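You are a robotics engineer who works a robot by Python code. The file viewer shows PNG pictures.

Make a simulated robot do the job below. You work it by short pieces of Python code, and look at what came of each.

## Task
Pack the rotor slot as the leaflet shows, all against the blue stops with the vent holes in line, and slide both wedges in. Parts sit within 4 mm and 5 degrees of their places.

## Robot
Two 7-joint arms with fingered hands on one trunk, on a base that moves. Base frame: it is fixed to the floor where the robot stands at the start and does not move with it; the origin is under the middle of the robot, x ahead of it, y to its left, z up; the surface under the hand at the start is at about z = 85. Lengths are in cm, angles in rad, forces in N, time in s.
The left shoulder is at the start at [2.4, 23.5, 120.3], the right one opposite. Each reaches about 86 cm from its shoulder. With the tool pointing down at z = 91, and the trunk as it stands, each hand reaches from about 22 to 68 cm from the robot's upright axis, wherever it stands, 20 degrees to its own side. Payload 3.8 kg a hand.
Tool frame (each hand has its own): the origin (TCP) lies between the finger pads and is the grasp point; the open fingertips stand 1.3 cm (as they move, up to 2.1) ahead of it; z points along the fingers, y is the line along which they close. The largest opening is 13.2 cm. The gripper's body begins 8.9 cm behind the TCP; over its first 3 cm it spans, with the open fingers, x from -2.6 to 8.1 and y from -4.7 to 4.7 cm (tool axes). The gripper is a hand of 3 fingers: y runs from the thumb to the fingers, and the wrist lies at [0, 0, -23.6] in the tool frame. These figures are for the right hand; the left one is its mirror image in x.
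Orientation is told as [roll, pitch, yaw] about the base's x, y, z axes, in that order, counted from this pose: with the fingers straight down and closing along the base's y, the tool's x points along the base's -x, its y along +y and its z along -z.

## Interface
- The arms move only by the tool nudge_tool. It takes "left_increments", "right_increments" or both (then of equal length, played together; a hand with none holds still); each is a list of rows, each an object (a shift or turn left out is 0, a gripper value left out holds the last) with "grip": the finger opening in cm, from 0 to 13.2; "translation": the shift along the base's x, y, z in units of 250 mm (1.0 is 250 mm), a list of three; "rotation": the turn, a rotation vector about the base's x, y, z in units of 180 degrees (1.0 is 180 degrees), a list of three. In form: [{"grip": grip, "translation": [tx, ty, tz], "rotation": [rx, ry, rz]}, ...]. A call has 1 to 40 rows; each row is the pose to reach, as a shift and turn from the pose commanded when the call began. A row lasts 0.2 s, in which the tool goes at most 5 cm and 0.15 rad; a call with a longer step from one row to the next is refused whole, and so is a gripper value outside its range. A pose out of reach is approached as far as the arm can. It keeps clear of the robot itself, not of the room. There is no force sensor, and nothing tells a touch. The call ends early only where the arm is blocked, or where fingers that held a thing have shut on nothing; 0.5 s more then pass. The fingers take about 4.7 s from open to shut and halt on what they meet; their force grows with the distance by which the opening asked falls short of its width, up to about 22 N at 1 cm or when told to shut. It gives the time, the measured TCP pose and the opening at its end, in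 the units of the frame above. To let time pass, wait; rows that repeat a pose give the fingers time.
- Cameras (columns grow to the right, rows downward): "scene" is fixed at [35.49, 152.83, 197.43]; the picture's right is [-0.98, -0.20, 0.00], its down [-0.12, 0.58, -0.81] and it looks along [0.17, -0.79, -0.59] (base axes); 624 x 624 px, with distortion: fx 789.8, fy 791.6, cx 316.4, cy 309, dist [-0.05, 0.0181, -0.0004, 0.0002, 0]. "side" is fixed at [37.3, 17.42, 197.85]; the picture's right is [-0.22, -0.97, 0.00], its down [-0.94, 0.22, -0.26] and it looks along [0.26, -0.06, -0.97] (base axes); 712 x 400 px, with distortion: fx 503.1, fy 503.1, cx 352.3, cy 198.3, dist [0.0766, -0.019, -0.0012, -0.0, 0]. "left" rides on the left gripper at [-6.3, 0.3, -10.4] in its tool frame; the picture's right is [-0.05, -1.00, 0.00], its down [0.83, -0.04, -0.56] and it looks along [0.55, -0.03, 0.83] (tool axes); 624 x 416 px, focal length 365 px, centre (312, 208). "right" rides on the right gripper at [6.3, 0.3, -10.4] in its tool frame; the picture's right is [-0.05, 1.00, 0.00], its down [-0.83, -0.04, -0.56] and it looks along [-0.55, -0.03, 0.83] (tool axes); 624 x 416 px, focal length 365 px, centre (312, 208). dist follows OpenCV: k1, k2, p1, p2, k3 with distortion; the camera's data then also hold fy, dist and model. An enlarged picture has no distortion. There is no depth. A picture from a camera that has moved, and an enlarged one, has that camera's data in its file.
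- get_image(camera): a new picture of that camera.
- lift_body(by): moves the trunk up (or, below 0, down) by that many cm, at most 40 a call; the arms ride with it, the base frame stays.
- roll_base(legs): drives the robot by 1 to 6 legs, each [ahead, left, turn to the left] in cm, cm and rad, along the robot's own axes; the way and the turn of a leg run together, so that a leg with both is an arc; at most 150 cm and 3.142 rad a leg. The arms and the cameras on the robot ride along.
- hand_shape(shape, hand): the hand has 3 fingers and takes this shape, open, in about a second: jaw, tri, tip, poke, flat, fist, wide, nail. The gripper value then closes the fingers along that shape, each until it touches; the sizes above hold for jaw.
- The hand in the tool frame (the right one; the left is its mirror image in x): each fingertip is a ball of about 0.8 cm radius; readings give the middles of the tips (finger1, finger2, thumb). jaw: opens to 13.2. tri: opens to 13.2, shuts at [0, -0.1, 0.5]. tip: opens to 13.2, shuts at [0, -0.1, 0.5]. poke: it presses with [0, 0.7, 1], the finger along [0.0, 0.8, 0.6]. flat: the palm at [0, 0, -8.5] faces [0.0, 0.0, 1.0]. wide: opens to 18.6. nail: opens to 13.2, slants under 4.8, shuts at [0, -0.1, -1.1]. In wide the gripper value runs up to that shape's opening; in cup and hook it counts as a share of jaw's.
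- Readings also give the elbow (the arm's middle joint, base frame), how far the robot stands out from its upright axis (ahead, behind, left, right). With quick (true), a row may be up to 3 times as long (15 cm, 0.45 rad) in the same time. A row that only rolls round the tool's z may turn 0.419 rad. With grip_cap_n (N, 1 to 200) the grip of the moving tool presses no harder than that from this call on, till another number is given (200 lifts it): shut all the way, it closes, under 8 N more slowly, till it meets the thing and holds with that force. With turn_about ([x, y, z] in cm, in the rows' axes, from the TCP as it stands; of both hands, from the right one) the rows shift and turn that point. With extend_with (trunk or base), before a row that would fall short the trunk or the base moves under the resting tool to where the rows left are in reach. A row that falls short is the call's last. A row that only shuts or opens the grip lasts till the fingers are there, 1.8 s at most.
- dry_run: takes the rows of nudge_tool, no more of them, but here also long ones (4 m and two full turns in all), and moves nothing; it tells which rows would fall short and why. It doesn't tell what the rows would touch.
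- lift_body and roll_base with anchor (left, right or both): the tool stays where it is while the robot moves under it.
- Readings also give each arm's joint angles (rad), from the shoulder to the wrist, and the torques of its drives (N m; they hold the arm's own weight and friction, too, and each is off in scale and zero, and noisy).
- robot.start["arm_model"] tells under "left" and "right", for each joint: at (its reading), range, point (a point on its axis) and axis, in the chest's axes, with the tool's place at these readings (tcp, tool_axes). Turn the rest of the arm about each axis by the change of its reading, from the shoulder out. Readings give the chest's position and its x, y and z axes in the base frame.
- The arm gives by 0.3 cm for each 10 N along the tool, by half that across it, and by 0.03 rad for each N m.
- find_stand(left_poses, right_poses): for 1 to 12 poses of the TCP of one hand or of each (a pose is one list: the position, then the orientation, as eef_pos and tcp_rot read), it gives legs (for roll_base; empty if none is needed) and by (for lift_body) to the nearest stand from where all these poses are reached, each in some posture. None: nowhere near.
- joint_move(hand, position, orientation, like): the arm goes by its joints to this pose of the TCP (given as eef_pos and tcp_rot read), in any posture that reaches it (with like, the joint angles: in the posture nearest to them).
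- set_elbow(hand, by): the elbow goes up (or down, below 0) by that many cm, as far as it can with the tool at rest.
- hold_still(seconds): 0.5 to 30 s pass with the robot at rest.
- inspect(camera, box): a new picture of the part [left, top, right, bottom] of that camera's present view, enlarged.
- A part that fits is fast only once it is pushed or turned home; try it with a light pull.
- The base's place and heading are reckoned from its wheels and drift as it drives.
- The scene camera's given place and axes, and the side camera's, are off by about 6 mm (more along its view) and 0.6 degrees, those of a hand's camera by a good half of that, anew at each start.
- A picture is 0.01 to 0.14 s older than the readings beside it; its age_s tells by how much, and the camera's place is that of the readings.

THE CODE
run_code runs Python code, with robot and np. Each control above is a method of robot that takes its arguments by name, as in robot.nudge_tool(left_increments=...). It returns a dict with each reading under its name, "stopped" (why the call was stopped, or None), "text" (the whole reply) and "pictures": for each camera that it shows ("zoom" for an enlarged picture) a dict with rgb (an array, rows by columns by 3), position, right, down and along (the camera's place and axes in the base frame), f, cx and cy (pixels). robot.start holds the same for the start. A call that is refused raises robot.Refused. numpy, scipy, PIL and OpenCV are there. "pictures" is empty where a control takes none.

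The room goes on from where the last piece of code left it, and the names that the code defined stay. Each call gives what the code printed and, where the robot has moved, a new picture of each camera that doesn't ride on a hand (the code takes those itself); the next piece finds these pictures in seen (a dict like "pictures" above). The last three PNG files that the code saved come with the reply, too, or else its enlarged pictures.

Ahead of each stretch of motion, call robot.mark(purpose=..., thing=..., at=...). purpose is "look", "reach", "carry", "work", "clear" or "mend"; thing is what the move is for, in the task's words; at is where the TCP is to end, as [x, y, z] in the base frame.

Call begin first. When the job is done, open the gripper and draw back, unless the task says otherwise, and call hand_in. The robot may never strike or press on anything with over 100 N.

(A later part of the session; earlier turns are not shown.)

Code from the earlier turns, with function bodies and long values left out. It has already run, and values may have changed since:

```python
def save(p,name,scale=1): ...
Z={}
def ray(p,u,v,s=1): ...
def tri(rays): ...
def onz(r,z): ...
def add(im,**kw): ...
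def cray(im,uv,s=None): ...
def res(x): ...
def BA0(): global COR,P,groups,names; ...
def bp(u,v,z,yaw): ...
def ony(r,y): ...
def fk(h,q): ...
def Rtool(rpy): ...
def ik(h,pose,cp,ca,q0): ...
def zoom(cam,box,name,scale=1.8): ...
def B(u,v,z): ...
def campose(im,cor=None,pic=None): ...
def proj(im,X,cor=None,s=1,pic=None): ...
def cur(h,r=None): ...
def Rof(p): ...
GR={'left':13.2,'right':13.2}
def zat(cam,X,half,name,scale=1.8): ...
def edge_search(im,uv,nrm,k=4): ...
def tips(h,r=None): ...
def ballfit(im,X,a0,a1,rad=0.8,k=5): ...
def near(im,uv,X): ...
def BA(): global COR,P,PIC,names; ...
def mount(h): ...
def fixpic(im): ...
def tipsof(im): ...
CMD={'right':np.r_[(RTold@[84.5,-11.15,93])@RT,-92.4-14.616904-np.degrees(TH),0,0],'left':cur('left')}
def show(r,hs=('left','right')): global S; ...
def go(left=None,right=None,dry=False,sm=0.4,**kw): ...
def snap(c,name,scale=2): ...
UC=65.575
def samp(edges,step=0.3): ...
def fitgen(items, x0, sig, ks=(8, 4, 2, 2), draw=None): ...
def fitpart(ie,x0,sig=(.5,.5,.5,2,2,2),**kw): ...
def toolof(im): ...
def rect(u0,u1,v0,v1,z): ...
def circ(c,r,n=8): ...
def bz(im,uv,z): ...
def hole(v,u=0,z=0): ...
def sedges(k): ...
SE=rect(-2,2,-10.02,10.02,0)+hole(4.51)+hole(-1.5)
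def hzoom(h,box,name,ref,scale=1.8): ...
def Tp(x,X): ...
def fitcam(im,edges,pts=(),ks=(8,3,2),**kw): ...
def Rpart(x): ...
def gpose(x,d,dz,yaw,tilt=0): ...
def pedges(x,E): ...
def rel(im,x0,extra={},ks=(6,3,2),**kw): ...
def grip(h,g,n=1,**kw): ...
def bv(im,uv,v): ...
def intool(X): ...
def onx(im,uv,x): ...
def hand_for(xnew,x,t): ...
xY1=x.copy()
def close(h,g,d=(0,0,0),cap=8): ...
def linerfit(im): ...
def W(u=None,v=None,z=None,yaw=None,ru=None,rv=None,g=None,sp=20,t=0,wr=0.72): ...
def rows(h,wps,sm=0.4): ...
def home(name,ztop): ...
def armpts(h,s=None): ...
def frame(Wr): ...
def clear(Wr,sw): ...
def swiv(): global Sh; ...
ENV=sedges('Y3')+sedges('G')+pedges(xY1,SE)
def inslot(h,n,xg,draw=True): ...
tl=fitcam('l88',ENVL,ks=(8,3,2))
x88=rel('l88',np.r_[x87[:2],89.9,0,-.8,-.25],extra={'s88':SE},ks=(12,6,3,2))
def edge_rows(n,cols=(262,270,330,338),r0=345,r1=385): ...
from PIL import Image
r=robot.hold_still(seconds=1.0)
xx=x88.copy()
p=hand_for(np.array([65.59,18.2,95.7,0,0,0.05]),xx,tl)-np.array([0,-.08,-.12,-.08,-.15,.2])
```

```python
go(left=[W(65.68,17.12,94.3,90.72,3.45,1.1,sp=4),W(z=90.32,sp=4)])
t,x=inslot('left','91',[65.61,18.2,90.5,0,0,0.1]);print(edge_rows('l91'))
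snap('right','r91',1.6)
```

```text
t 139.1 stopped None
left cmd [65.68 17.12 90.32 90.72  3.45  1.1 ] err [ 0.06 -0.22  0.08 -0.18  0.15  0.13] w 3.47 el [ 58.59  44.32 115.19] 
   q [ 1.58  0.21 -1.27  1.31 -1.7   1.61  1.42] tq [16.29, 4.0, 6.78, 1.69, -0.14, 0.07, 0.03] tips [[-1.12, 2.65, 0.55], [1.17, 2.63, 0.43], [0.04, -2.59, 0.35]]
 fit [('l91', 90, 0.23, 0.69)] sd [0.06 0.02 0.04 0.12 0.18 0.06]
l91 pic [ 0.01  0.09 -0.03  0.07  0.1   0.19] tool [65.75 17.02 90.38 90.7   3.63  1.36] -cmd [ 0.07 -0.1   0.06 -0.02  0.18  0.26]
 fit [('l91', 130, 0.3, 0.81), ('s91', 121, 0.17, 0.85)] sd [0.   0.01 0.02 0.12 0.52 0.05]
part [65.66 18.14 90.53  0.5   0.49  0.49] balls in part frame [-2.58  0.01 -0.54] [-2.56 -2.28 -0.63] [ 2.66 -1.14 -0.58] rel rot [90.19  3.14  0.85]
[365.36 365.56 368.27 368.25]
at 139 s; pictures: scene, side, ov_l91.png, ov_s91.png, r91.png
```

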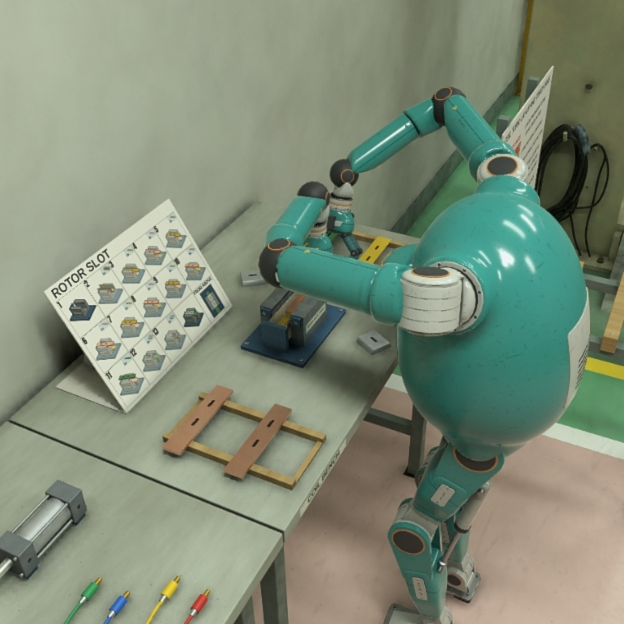

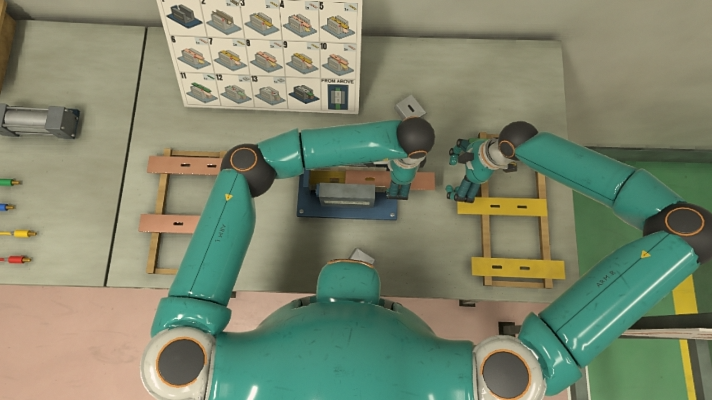

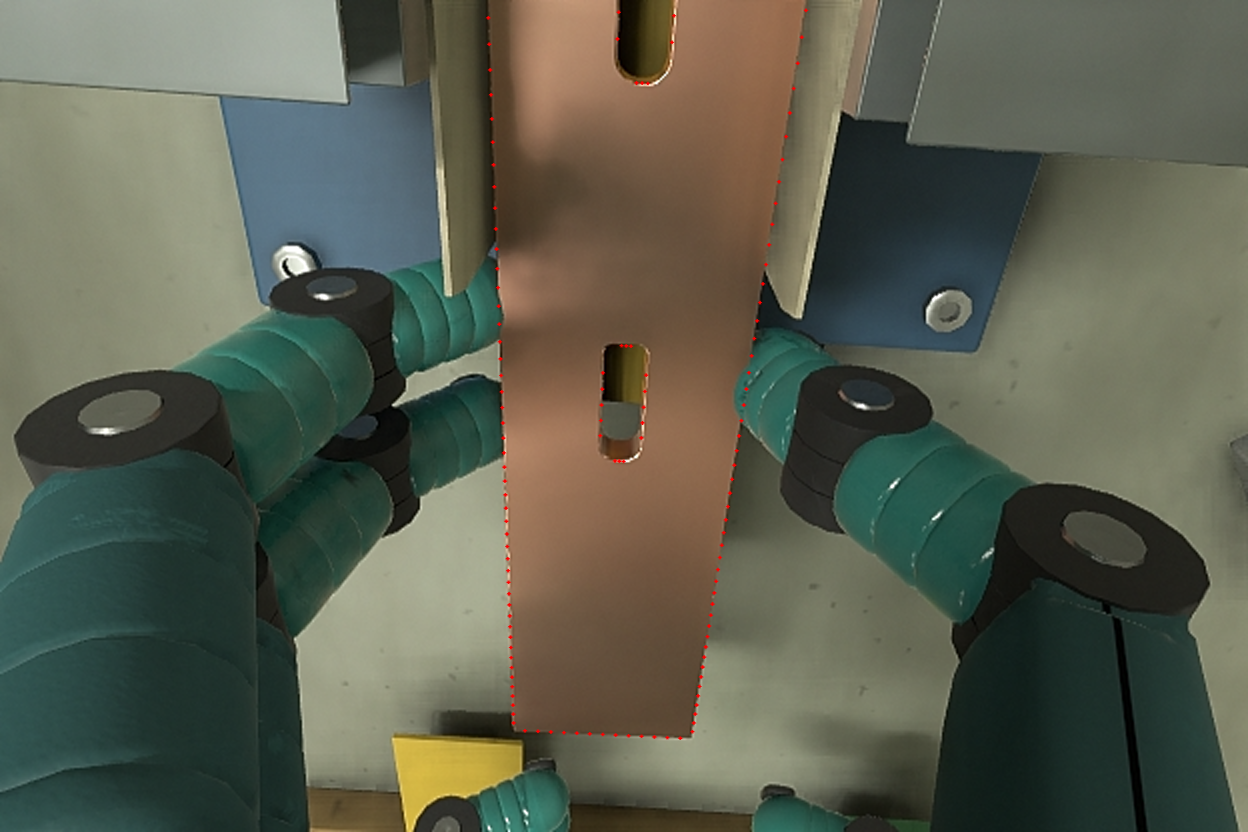

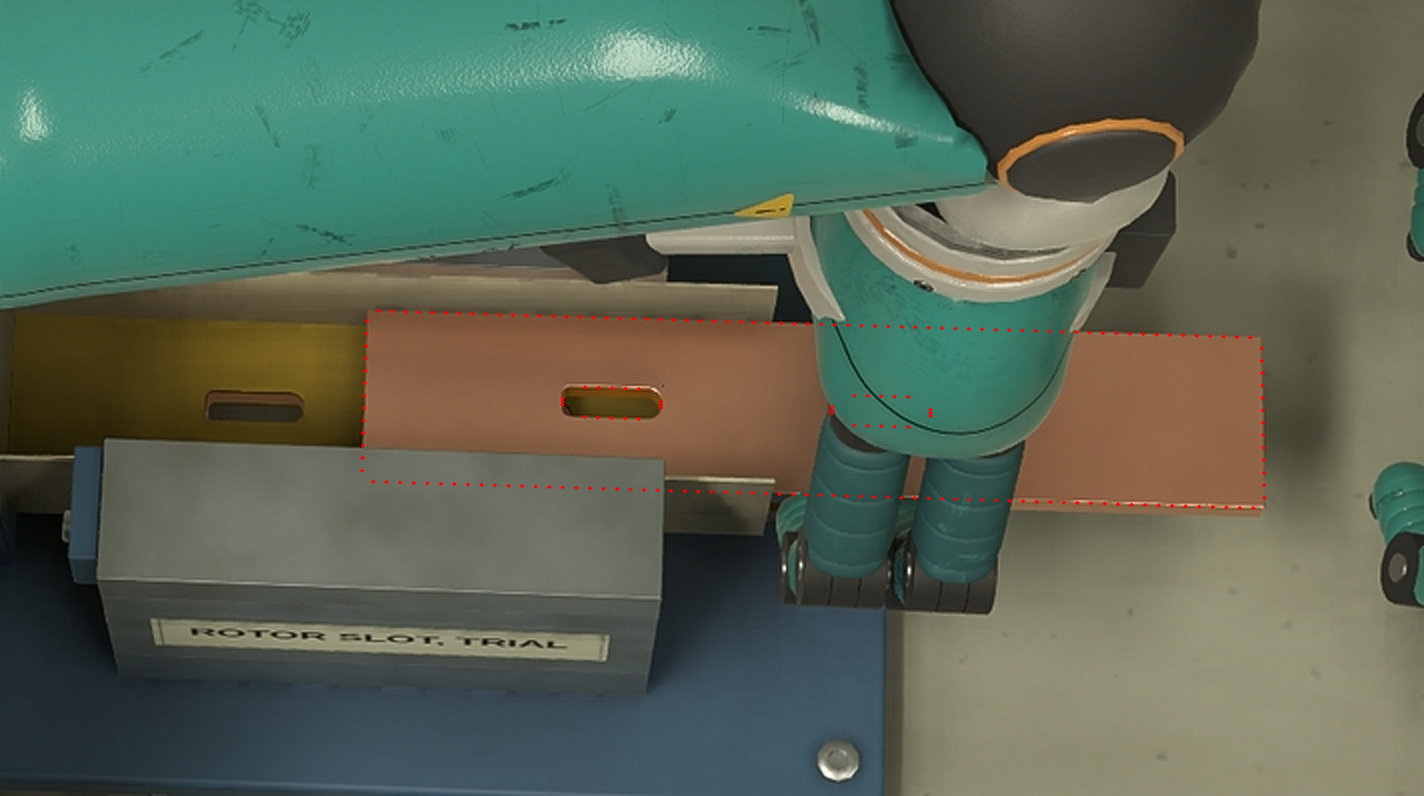

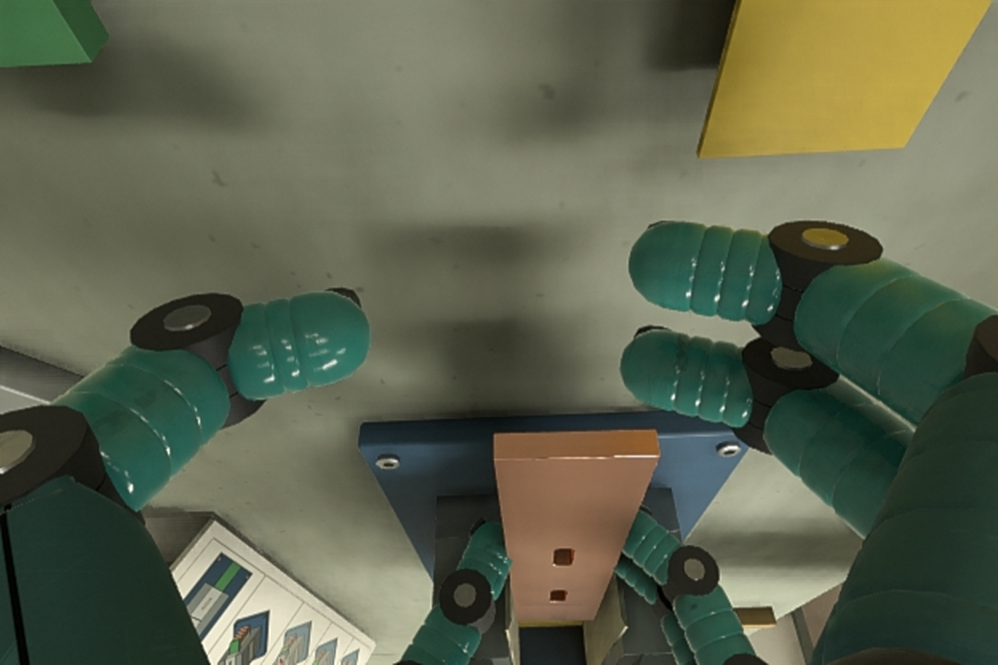

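```python
r=robot.nudge_tool(left_increments=[{'grip':3.2,'translation':[0,0,-.08/25]},{'grip':3.2,'translation':[0,0,-.12/25]},{'grip':5.2,'translation':[0,0,-.2/25]},{'grip':5.2,'translation':[0,0,-.25/25]},{'grip':5.2,'translation':[0,0,-.25/25]}]);GR['left']=5.2;CMD['left'][2]-=.25;show(r,['left'])
t,x=inslot('left','92',[65.64,18.15,90.17,0,0,0.3]);xb=x
```

```text
t 141.1 stopped None
left cmd [65.68 17.12 90.07 90.72  3.45  1.1 ] err [-0.06 -0.18  0.11 -0.18  0.15  0.13] w 5.13 el [ 58.5   44.4  115.49] 
   q [ 1.58  0.21 -1.28  1.31 -1.7   1.61  1.42] tq [14.49, 3.93, 5.44, 1.91, -0.05, -0.04, 0.05] tips [[-1.15, 3.41, 0.44], [1.21, 3.41, 0.46], [-0.05, -3.49, 0.38]]
 fit [('l92', 82, 0.41, 0.67)] sd [0.07 0.02 0.05 0.12 0.2  0.08]
l92 pic [ 0.03  0.03 -0.05  0.09  0.    0.18] tool [65.7  17.07 90.11 90.7   3.67  1.29] -cmd [ 0.02 -0.05  0.04 -0.02  0.22  0.19]
 fit [('l92', 131, 0.34, 0.82), ('s92', 114, 0.24, 0.89)] sd [0.01 0.01 0.02 0.12 0.54 0.05]
part [65.64 18.22 90.17  0.47 -0.38  0.39] balls in part frame [-3.37  0.01 -0.39] [-3.36 -2.34 -0.49] [ 3.53 -1.05 -0.54] rel rot [90.3   3.21  1.64]
at 141 s; pictures: scene, side, ov_l92.png, ov_s92.png
```

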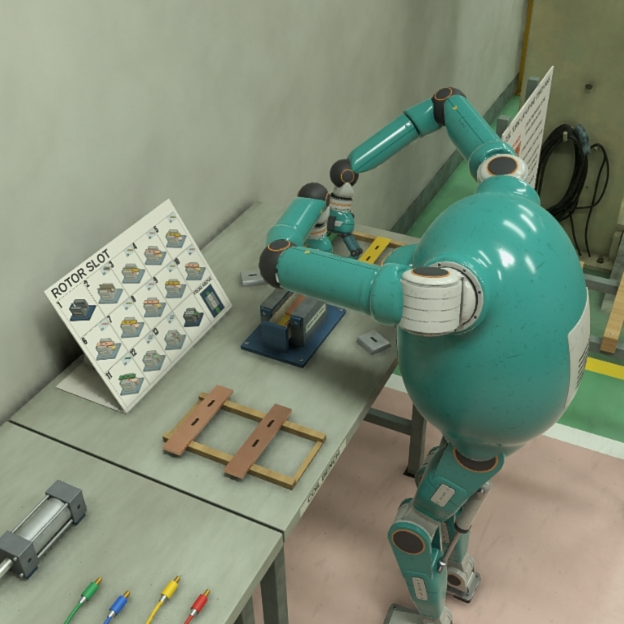

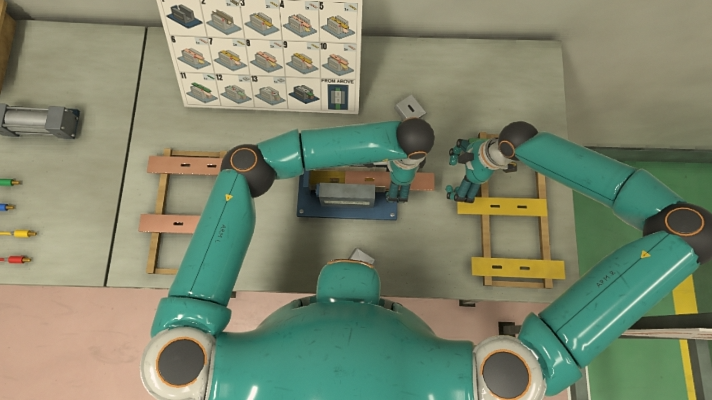

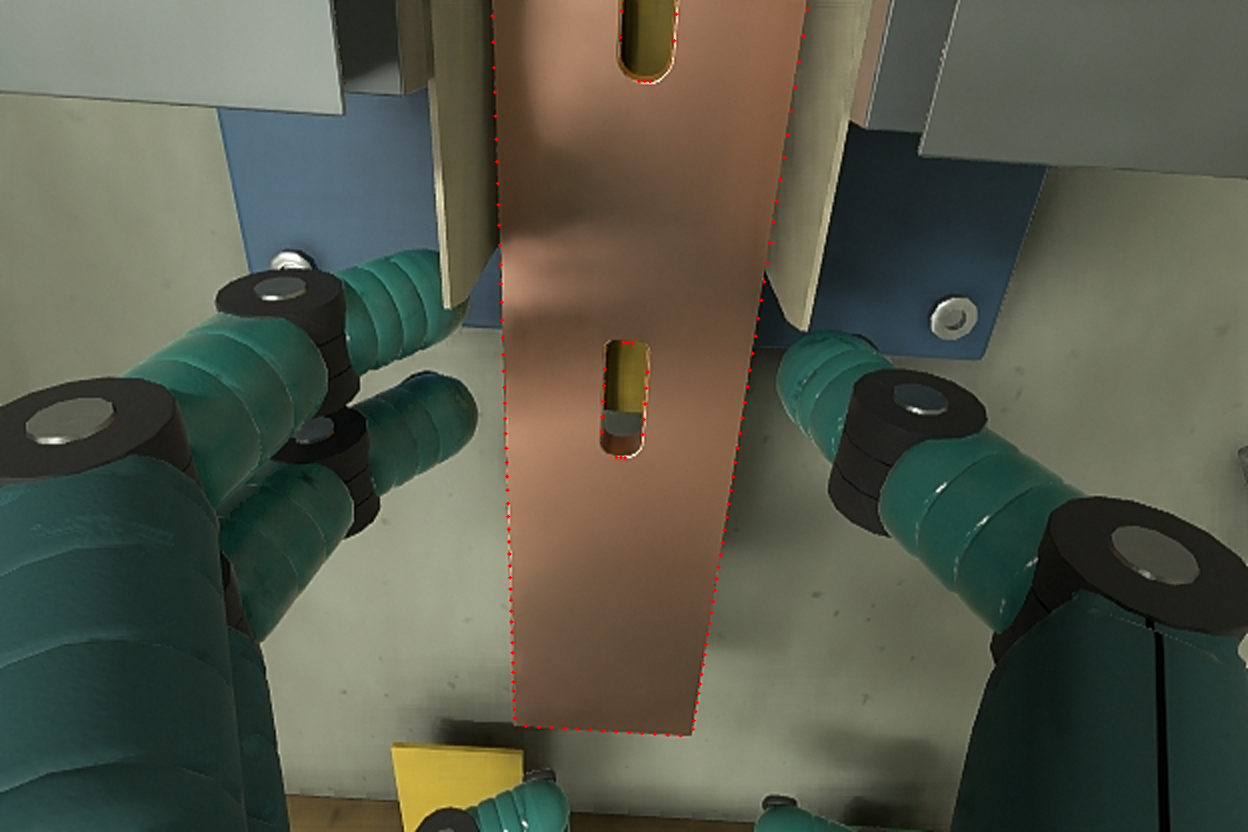

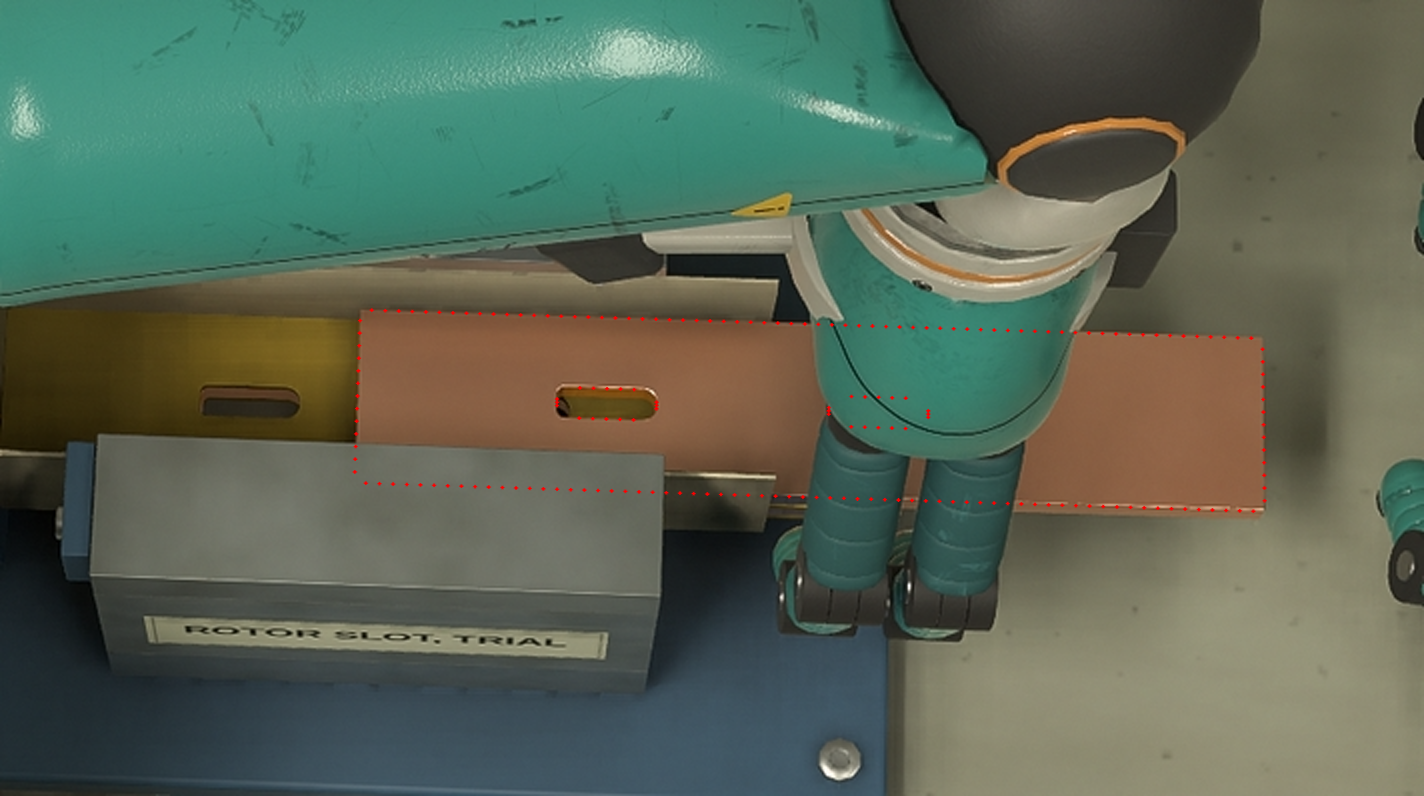

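```python
robot.mark(purpose='clear',thing='copper bar 2',at=B(65.3,19,99))
go(left=[W(65.66,16.7,94,90,1,0,sp=10),W(65.4,17.5,98.5,88,0,0,sp=14)],right=[W(68.45,5.6,88.5,sp=4)])
LW=[W(62,36,99.5,20),W(55.5,60,96,-65),W(54.55,64.88,92.5,-90),W(z=90,sp=8)]
RW=[W(v=5.6,t=0.6),W(v=13.8,sp=5),W(v=14.85,sp=2.5)]
go(left=LW,right=RW,dry=True)
snap('right','r93',0);zat('side',(UC,21,90),70,'s93',0);x=rel('r93',xb,extra={'s93':SE},draw=True);print(toolof('r93'))
```

```text
t 142.7 stopped None
left cmd [65.4 17.5 98.5 88.   0.   0. ] err [-0.14 -0.2   0.17  0.   -0.01 -0.29] w 5.13 el [ 58.95  46.48 119.38] 
   q [ 1.67  0.31 -1.17  1.45 -1.61  1.67  1.43] tq [15.11, 4.46, 5.65, 1.14, -0.02, 0.02, 0.05] tips [[-1.15, 3.41, 0.44], [1.21, 3.41, 0.46], [-0.05, -3.49, 0.38]]
right cmd [68.45  5.6  88.5  90.   20.    0.  ] err [-0.07 -0.17 -0.06  0.07  0.11  0.18] w 4.85 el [ 48.73 -20.39 124.86] 
   q [ 1.61  1.25 -1.79  1.82  1.97 -0.83 -2.47] tq [14.18, 5.88, 5.81, 0.88, 0.14, 0.2, 0.2] tips [[1.18, 3.13, -1.1], [-1.2, 3.14, -1.02], [-0.05, -3.3, -1.22]]
26 every row is in reach
left fingertips at the last pose, as now bent (base frame): [[72.0, 47.0, 89.6], [72.6, 49.3, 89.6], [65.6, 49.9, 89.7]]
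right fingertips at the last pose, as now bent (base frame): [[66.4, -3.4, 89.1], [67.0, -1.2, 89.9], [73.0, -4.0, 89.6]]
 fit [('r93', 182, 0.18, 0.93), ('s93', 134, 0.15, 0.87)] sd [0.01 0.01 0.01 0.07 0.36 0.04]
part [65.69 18.22 90.13 -0.04  1.28  0.32] balls in part frame [ -0.5  -13.92  -1.79] [ -0.52 -11.69  -0.97] [  5.92 -12.79  -1.26] rel rot [89.72 20.2  -1.22]
[68.35  5.54 88.38 90.06 20.16  0.18]
at 143 s; pictures: scene, side, ov_r93.png, ov_s93.png
```

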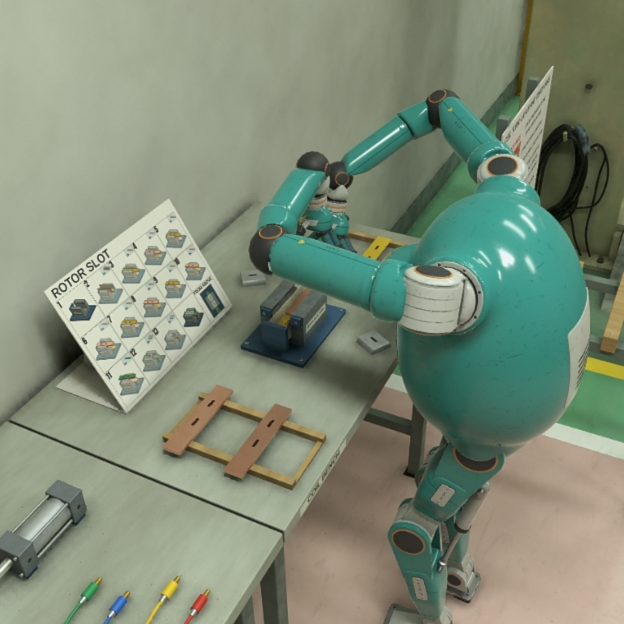

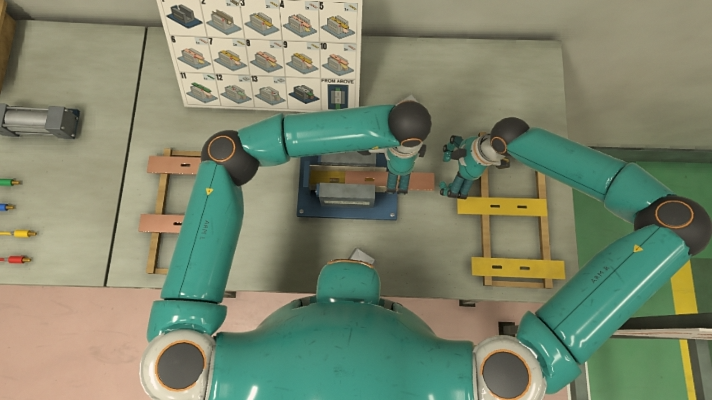

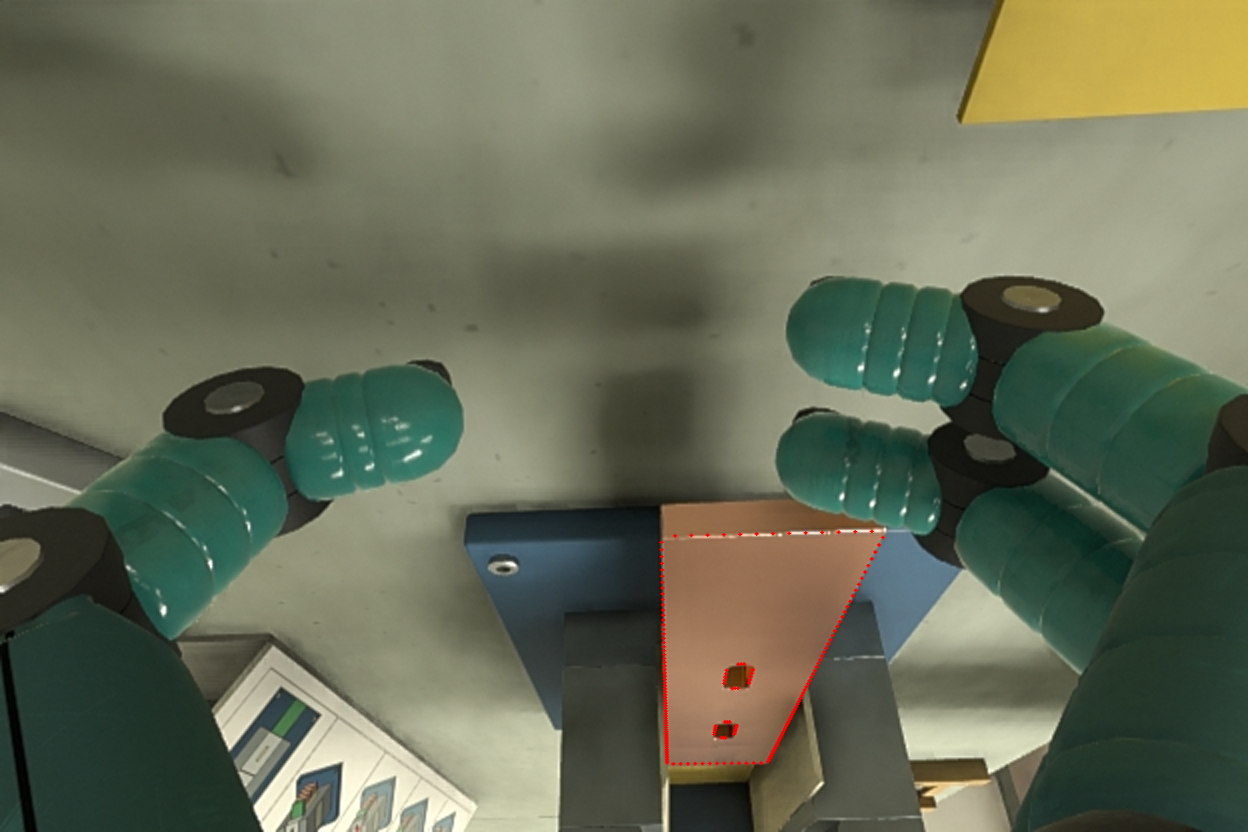

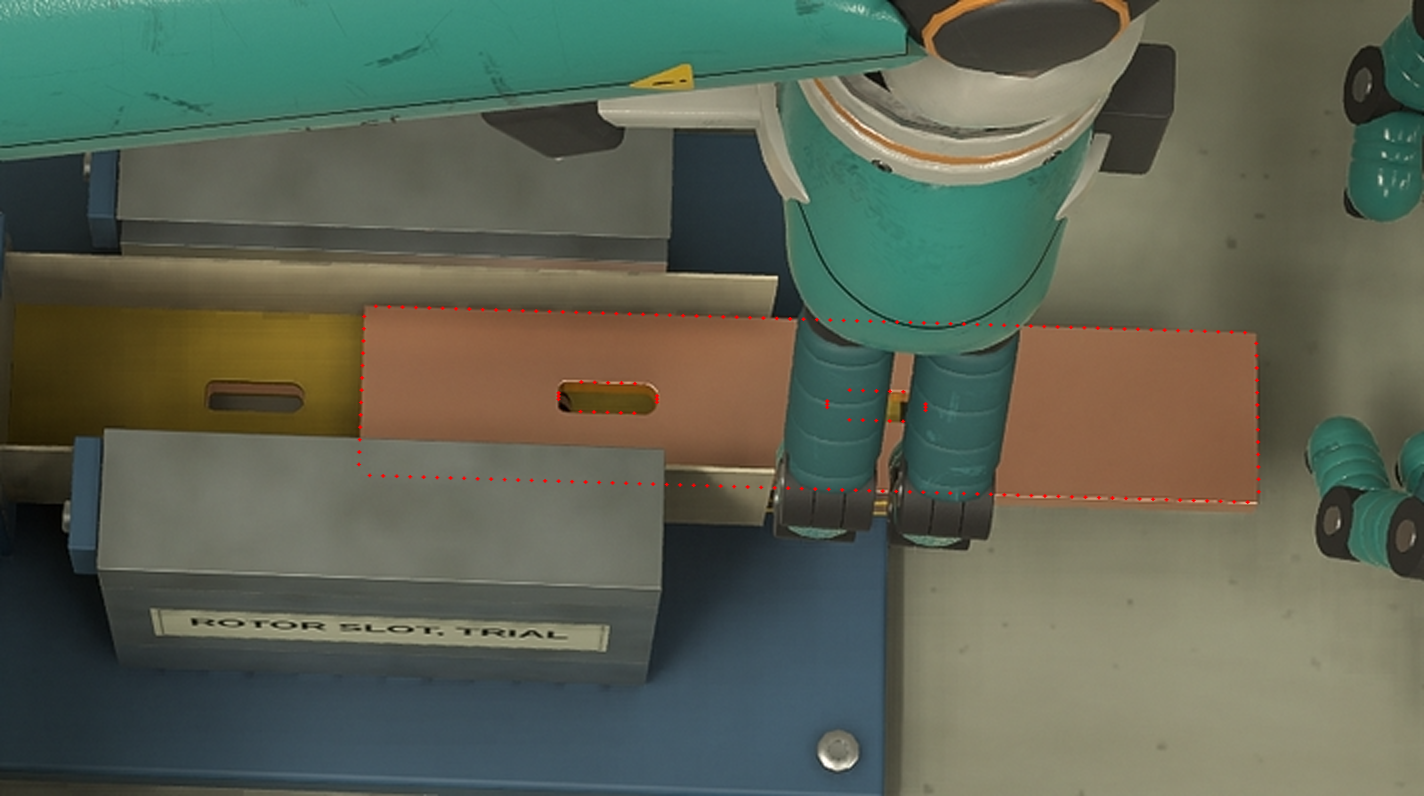

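```python
robot.mark(purpose='work',thing='push copper bar 2 against the blue stop',at=B(68.6,14.85,88.5))
RW=[W(68.65,5.8,t=0.6),W(68.6,13.8,sp=5),W(v=14.85,sp=2.5)]
go(left=LW,right=RW)
x=home('s94',90.17);print(linerfit('s94'))
```

```text
t 148.4 stopped None
left cmd [ 54.55  64.88  90.   -90.     0.     0.  ] err [ 0.1   0.08  0.   -0.08 -0.06  0.06] w 5.13 el [ 32.49  81.59 124.29] 
   q [ 0.83  1.76 -0.98  2.25 -1.59  1.2  -2.39] tq [5.31, 9.58, 4.88, 1.4, -0.15, -0.06, 0.07] tips [[-1.15, 3.41, 0.44], [1.21, 3.41, 0.46], [-0.05, -3.49, 0.38]]
right cmd [68.6  14.85 88.5  90.   20.    0.  ] err [-0.11 -0.24 -0.09  0.35  0.05  0.23] w 4.89 el [ 53.51 -15.24 124.67] 
   q [ 1.69  1.04 -1.81  1.82  1.89 -0.78 -2.22] tq [16.13, 3.75, 7.33, 0.34, 0.58, 1.13, 0.33] tips [[1.18, 3.13, -1.1], [-1.24, 3.2, -1.01], [-0.05, -3.3, -1.22]]
 fit [('s94', 136, 0.15, 0.97)] sd [0.01 0.01 0.03 0.1  0.1  0.06]
top part [65.61 26.12 90.16 -0.   -0.02  0.05]
 fit [('s94', 54, 0.08, 0.93)] sd [0.01 0.08]
[65.59  0.21]
at 148 s; pictures: scene, side, ov_s94.png
```

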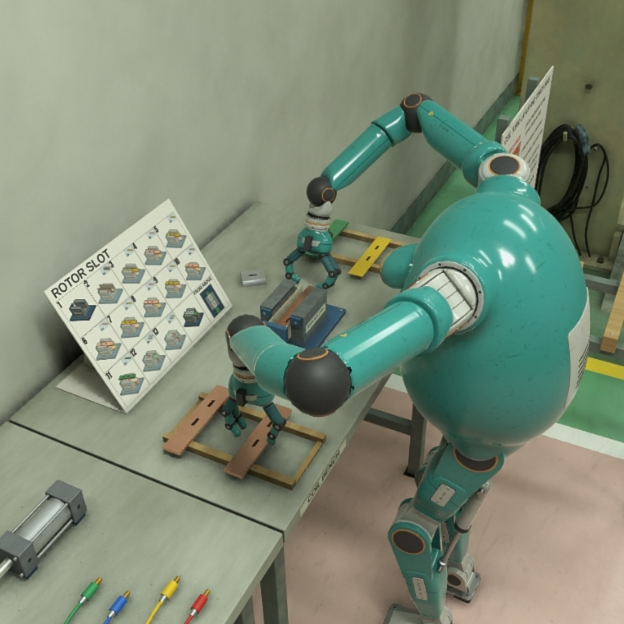

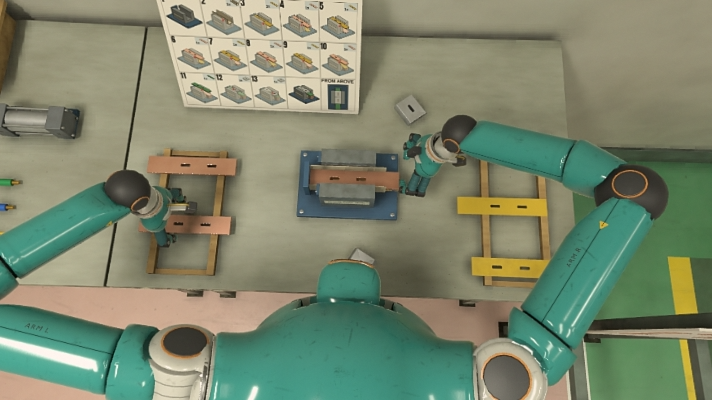

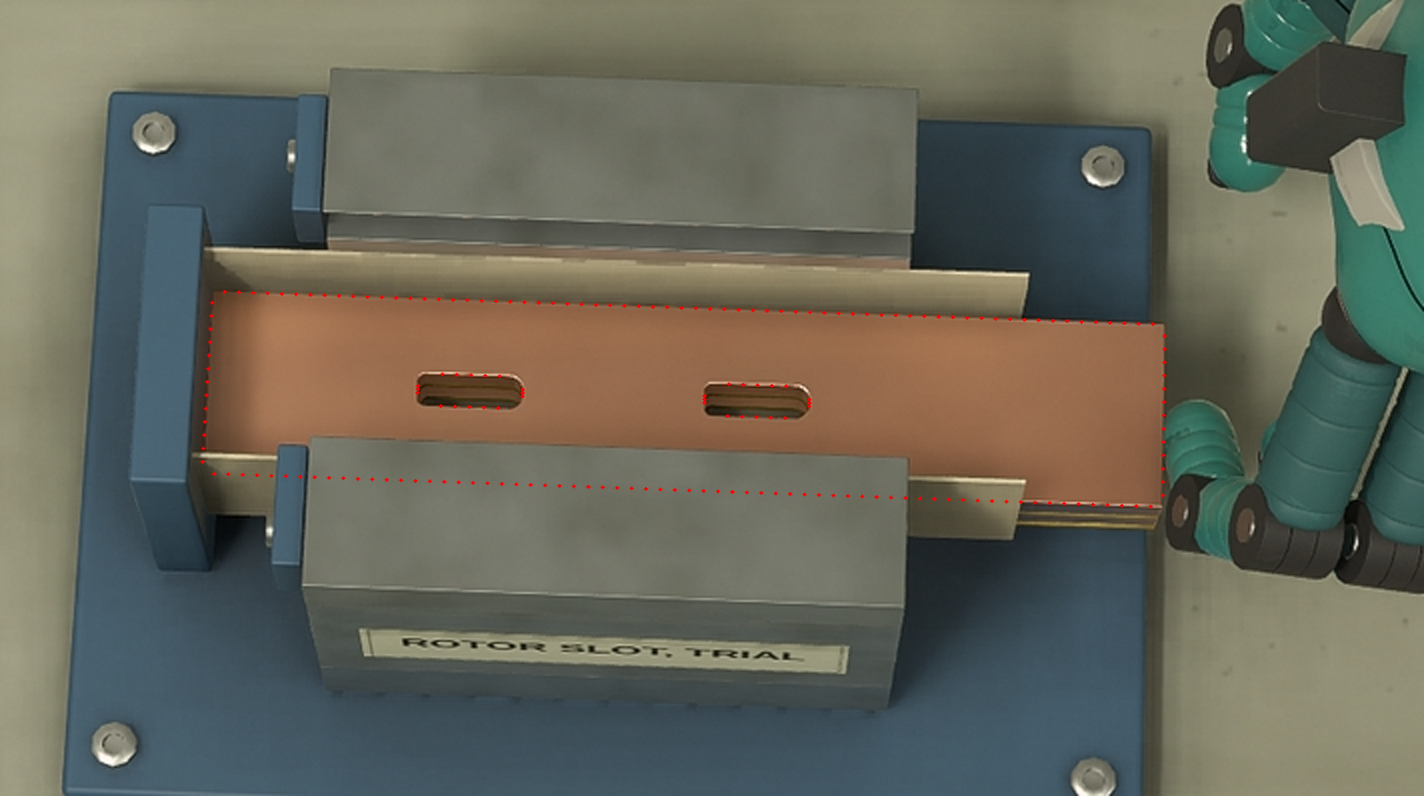

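```python
print([j['range'] for j in robot.start['arm_model']['right']['joints']] if 'joints' in robot.start['arm_model']['right'] else robot.start['arm_model']['right'])
sw=swiv();print(clear((61.5,-6.85,86.2+23.6),sw),clear((61.5,-6.85,86.2+23.6),28))
RW=[W(67.5,11,89.6,90,14,0,sp=12),W(61.6,-6.0,90.3,90.4,0,0),W(61.53,-6.9,88.0,sp=8)]
go(right=RW,dry=True);print(xY1,gpose(np.array(xY1),0.75,-0.55,-90))
```

```text
{'at': [1.74428, 1.139, -1.2226, 1.76296, 1.85354, -1.69262, -0.53966], 'range': [[-1.15192, 2.96706], [-0.40143, 2.56563], [-2.56563, 2.56563], [0.03491, 2.51327], [-2.86234, 2.86234], [-2.00713, 2.00713], [-3.00197, 3.00197]], 'point': [[2.0, -17.39, 0.0], [4.01, -23.58, 2.29], [10.38, -30.13, 5.48], [27.09, -43.23, 13.67], [34.05, -36.67, 16.51], [44.02, -19.46, 20.22], [44.69, -19.45, 14.76]], 'axis': [[0.0, -0.9553, 0.2955], [0.1727, -0.2911, -0.941], [0.6582, -0.6766, 0.3301], [-0.4123, 0.0429, 0.91], [0.4926, 0.8507, 0.1831], [0.8509, -0.515, 0.1033], [0.121, 0.0007, -0.9927]], 'slides': [False, False, False, False, False, False, False], 'tcp': [46.88, -19.44, -3.24], 'tool_axes': [[-0.9927, 0.0014, -0.121], [0.0013, 1.0, 0.0009], [0.121, 0.0007, -0.9927]]}
swivel 26.4 sign dist (array([ 53.42, -15.15, 124.8 ]), np.float64(19.8))
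(array([ 43.02, -24.82, 124.98]), np.float64(8.7)) (array([ 43.28, -24.55, 125.58]), np.float64(9.3))
10 every row is in reach
right fingertips at the last pose, as now bent (base frame): [[54.3, -22.5, 89.1], [54.9, -20.1, 89.0], [60.9, -22.9, 89.2]]
[  61.42   -7.62   86.79    0.11    0.05 -179.6 ] [61.42 -6.87 86.24 90.4  -0.11 -0.05]
at 148 s; pictures: scene, side
```

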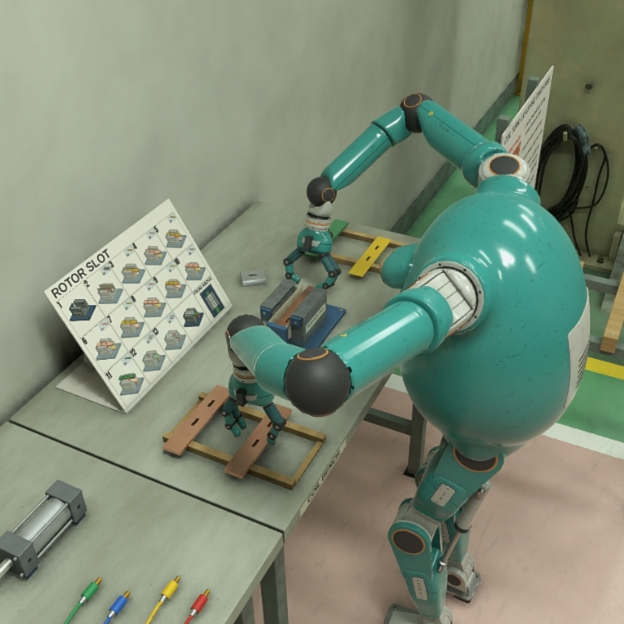

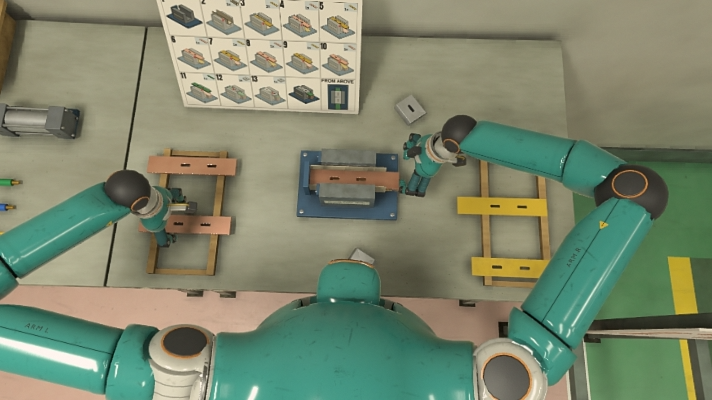

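```python
for s in(15,20,25,30): print(s,clear((61.5,-6.85,109.8),s)[1],clear((62.5,-2.5,114),s)[1])
robot.mark(purpose='reach',thing='yellow insulation strip 3',at=B(61.53,-6.9,86.3))
go(right=[W(67.5,11,89.6,90,14,0,sp=12),W(62.5,-2.5,90.4,90.4,0,0)])
sw=swiv();print(clear((61.5,-6.85,109.8),sw))
```

```text
15 5.0 8.8
20 6.3 10.4
25 8.1 12.2
30 10.1 14.2
t 150.3 stopped None
right cmd [62.5 -2.5 90.4 90.4  0.   0. ] err [-0.22 -0.1   0.12  0.24  0.17  0.06] w 4.88 el [ 45.56 -22.19 129.44] 
   q [ 1.86  1.39 -2.01  2.1   1.66 -1.02 -2.18] tq [12.74, 2.36, 5.1, -0.34, 0.04, -0.11, 0.19] tips [[1.18, 3.13, -1.1], [-1.24, 3.2, -1.01], [-0.05, -3.3, -1.22]]
swivel 30.4 sign dist (array([ 45.52, -21.93, 129.36]), np.float64(14.4))
(array([ 43.62, -24.06, 126.49]), np.float64(10.3))
at 150 s; pictures: scene, side
```

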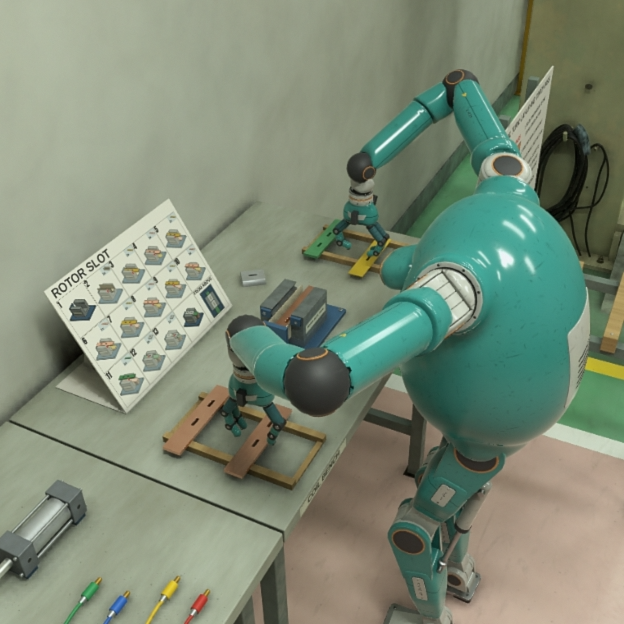

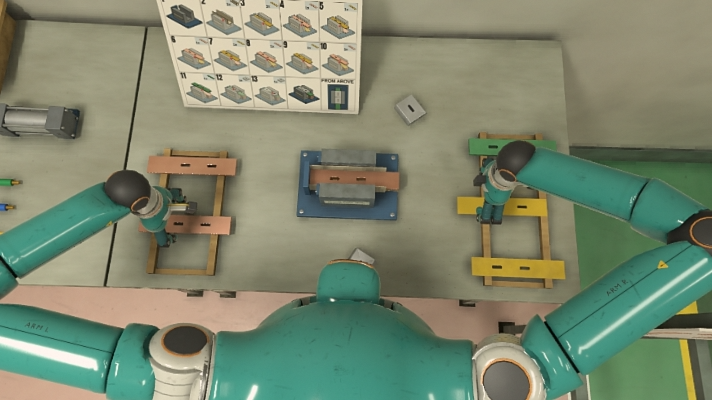

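```python
go(right=[W(61.65,-6.3,89.2,90.3,sp=12),W(61.6,-6.9,87.9,sp=6)])
snap('right','r95',0);t=fitcam('r95',ENV,ks=(8,3,2));x=rel('r95',xY1,sig=(.05,.05,.02,.1,.1,.2),draw=True);swiv()
```

```text
t 151.7 stopped None
right cmd [61.6 -6.9 87.9 90.3  0.   0. ] err [-0.06 -0.18 -0.16  0.28  0.06  0.12] w 4.88 el [ 43.   -23.83 128.13] 
   q [ 1.78  1.47 -2.04  2.07  1.61 -0.97 -2.29] tq [11.14, 2.83, 4.72, 0.37, -0.11, 0.08, 0.28] tips [[1.18, 3.13, -1.1], [-1.24, 3.2, -1.01], [-0.05, -3.3, -1.22]]
 fit [('r95', 139, 0.1, 0.98)] sd [0.03 0.03 0.03 0.13 0.16 0.05]
r95 pic [0.05 0.01 0.05 0.1  0.1  0.15] tool [61.61 -7.03 87.8  90.69  0.13  0.25] -cmd [ 0.01 -0.13 -0.1   0.39  0.13  0.25]
 fit [('r95', 134, 0.1, 1.0)] sd [0.   0.01 0.01 0.08 0.1  0.05]
part [  61.42   -7.62   86.79    0.11    0.05 -179.6 ] balls in part frame [2.92 0.61 1.42] [ 3.01 -1.81  1.43] [-3.5  -0.66  1.37] rel rot [-89.71  -0.25  -0.3 ]
swivel 31.8 sign dist (array([ 43.29, -23.87, 128.05]), np.float64(11.3))
at 152 s; pictures: scene, side, ov_r95.png
```

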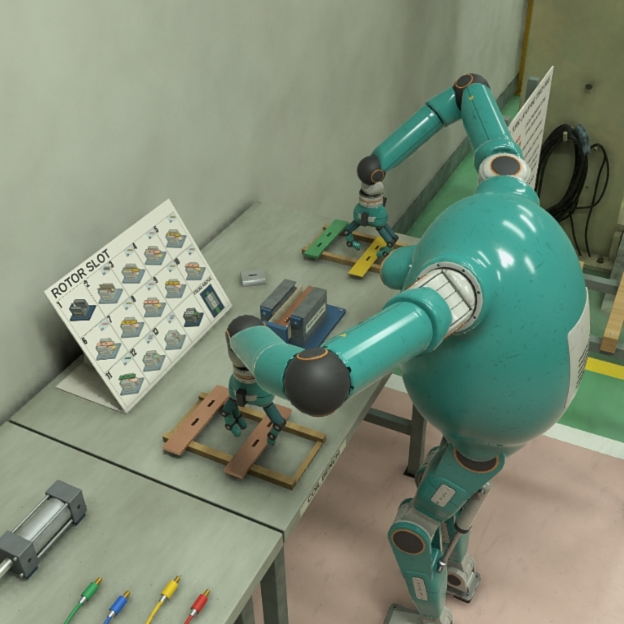

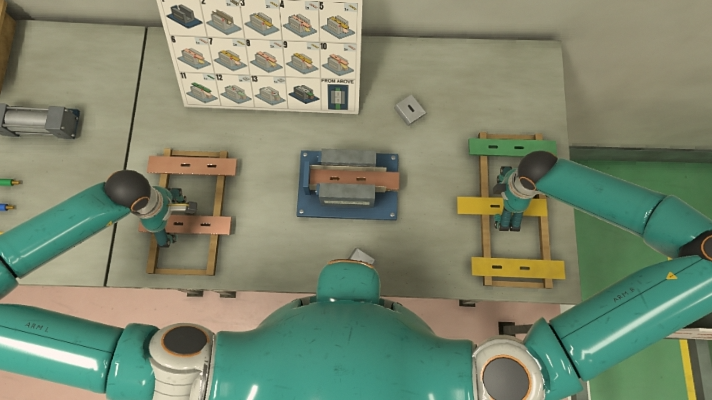

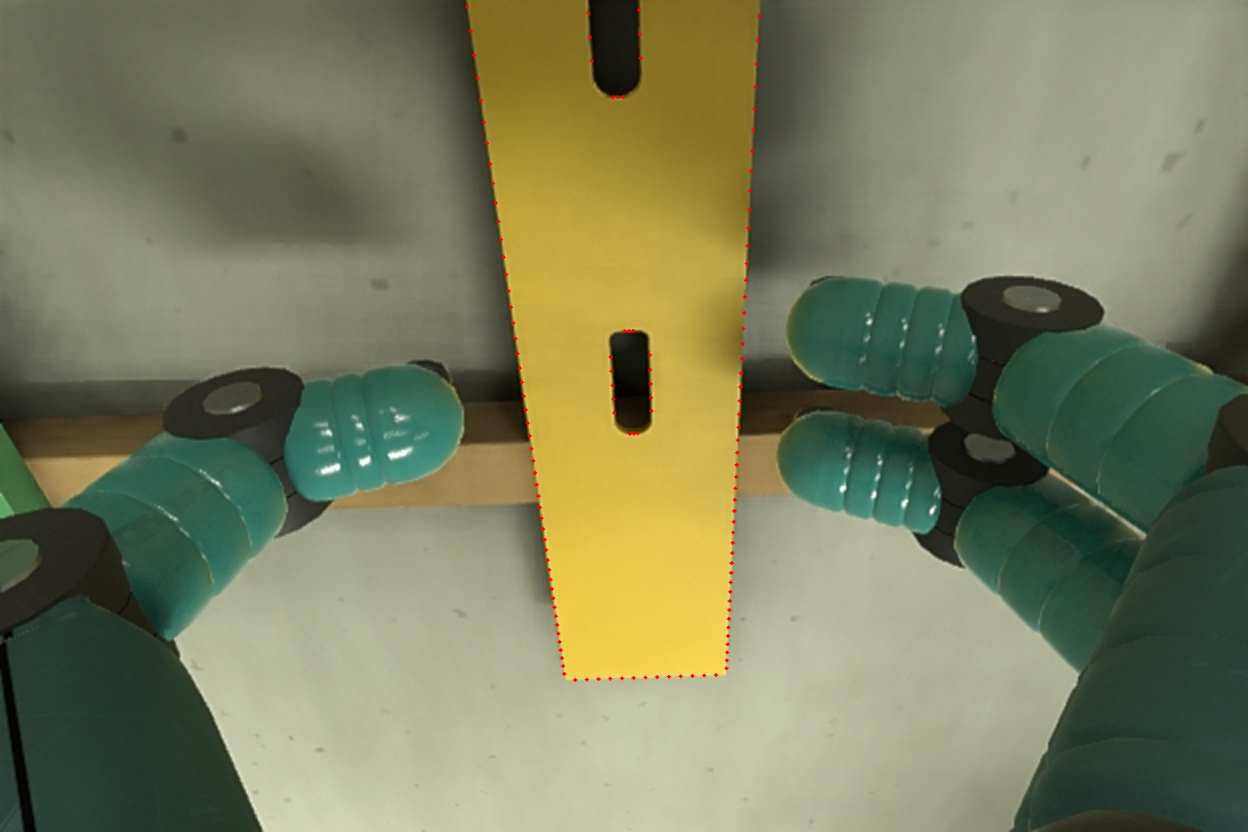

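```python
go(right=[W(61.48,-6.7,86.33,90.1,sp=4)])
snap('right','r96',0);t=fitcam('r96',ENV,ks=(8,3,2));x=rel('r96',xY1,sig=(.05,.05,.02,.1,.1,.2));swiv()
```

```text
t 152.8 stopped None
right cmd [61.48 -6.7  86.33 90.1   0.    0.  ] err [-0.04 -0.13  0.09 -0.04  0.06  0.  ] w 4.88 el [ 44.05 -23.56 127.41] 
   q [ 1.76  1.44 -2.07  2.06  1.58 -0.93 -2.25] tq [11.33, 4.19, 4.63, 0.7, -0.06, 0.05, 0.24] tips [[1.18, 3.13, -1.1], [-1.24, 3.2, -1.01], [-0.05, -3.3, -1.22]]
 fit [('r96', 132, 0.1, 0.98)] sd [0.05 0.03 0.03 0.12 0.25 0.05]
r96 pic [ 0.02 -0.01 -0.03  0.08 -0.01  0.22] tool [61.41 -6.75 86.3  90.24  0.11 -0.03] -cmd [-0.07 -0.05 -0.03  0.14  0.11 -0.03]
 fit [('r96', 131, 0.1, 0.99)] sd [0.   0.01 0.01 0.07 0.1  0.05]
part [  61.42   -7.62   86.79    0.12    0.05 -179.61] balls in part frame [ 3.14  0.3  -0.09] [ 3.2  -2.12 -0.08] [-3.3  -0.91 -0.11] rel rot [-90.15  -0.23  -0.03]
swivel 33.6 sign dist (array([ 43.94, -23.54, 127.88]), np.float64(11.7))
at 153 s; pictures: scene, side
```

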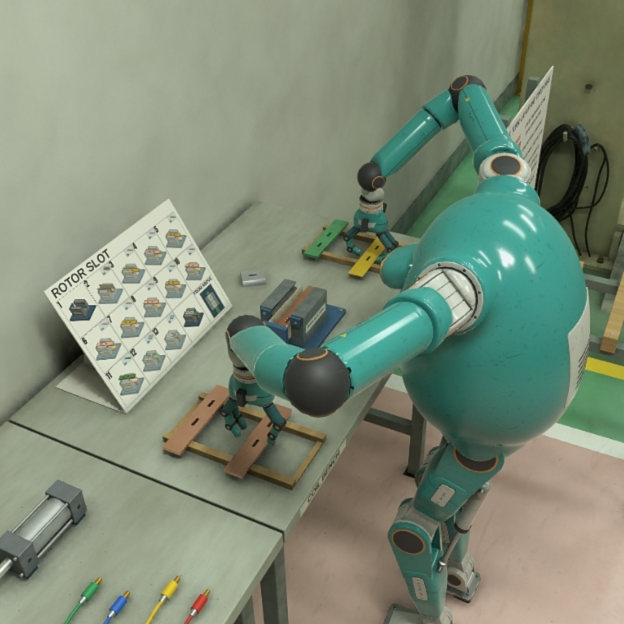

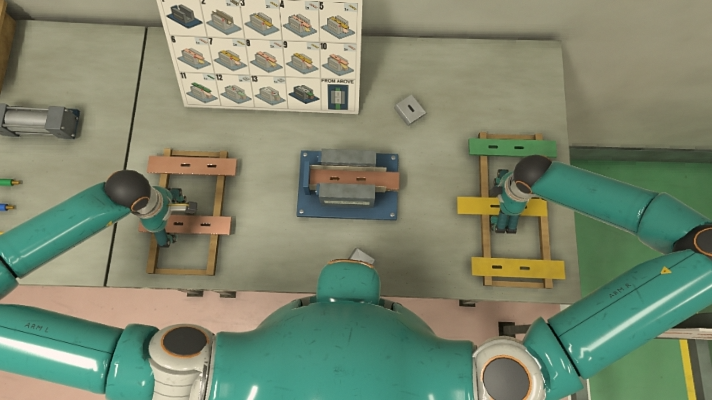

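```python
close('right',2.0,d=(0.03,0,-0.08),cap=8)
xY3=np.array([47.55,-10.46,86.8,0,0,0]);xG=np.array([75.59,-10.47,87.39,0,0,0]);ENV=pedges(xY3,SE)+pedges(xG,SE)
snap('right','r97',0);zat('side',(61.4,-7.6,87),70,'s97',0);x=rel('r97',xY1,extra={'s97':SE},draw=True);print(toolof('r97'))
```

```text
t 154.1 stopped None
right cmd [61.51 -6.7  86.25 90.1   0.    0.  ] err [-0.15 -0.09  0.09 -0.04  0.06  0.  ] w 3.4 el [ 44.09 -23.55 127.81] 
   q [ 1.76  1.44 -2.07  2.06  1.58 -0.93 -2.26] tq [11.46, 3.31, 4.41, 0.69, -0.02, 0.01, 0.2] tips [[1.22, 2.58, -1.15], [-1.25, 2.47, -1.12], [0.02, -2.5, -1.25]]
 fit [('r97', 123, 0.16, 0.93), ('s97', 156, 0.59, 0.6)] sd [0.   0.01 0.01 0.11 0.51 0.04]
part [  61.28   -7.61   86.89    0.27   -1.1  -180.15] balls in part frame [ 2.45  0.41 -0.23] [ 2.35 -2.06 -0.21] [-2.63 -0.81 -0.15] rel rot [-89.82  -0.32   1.09]
[61.4  -6.78 86.31 90.03  0.05  0.  ]
at 154 s; pictures: scene, side, ov_r97.png, ov_s97.png
```

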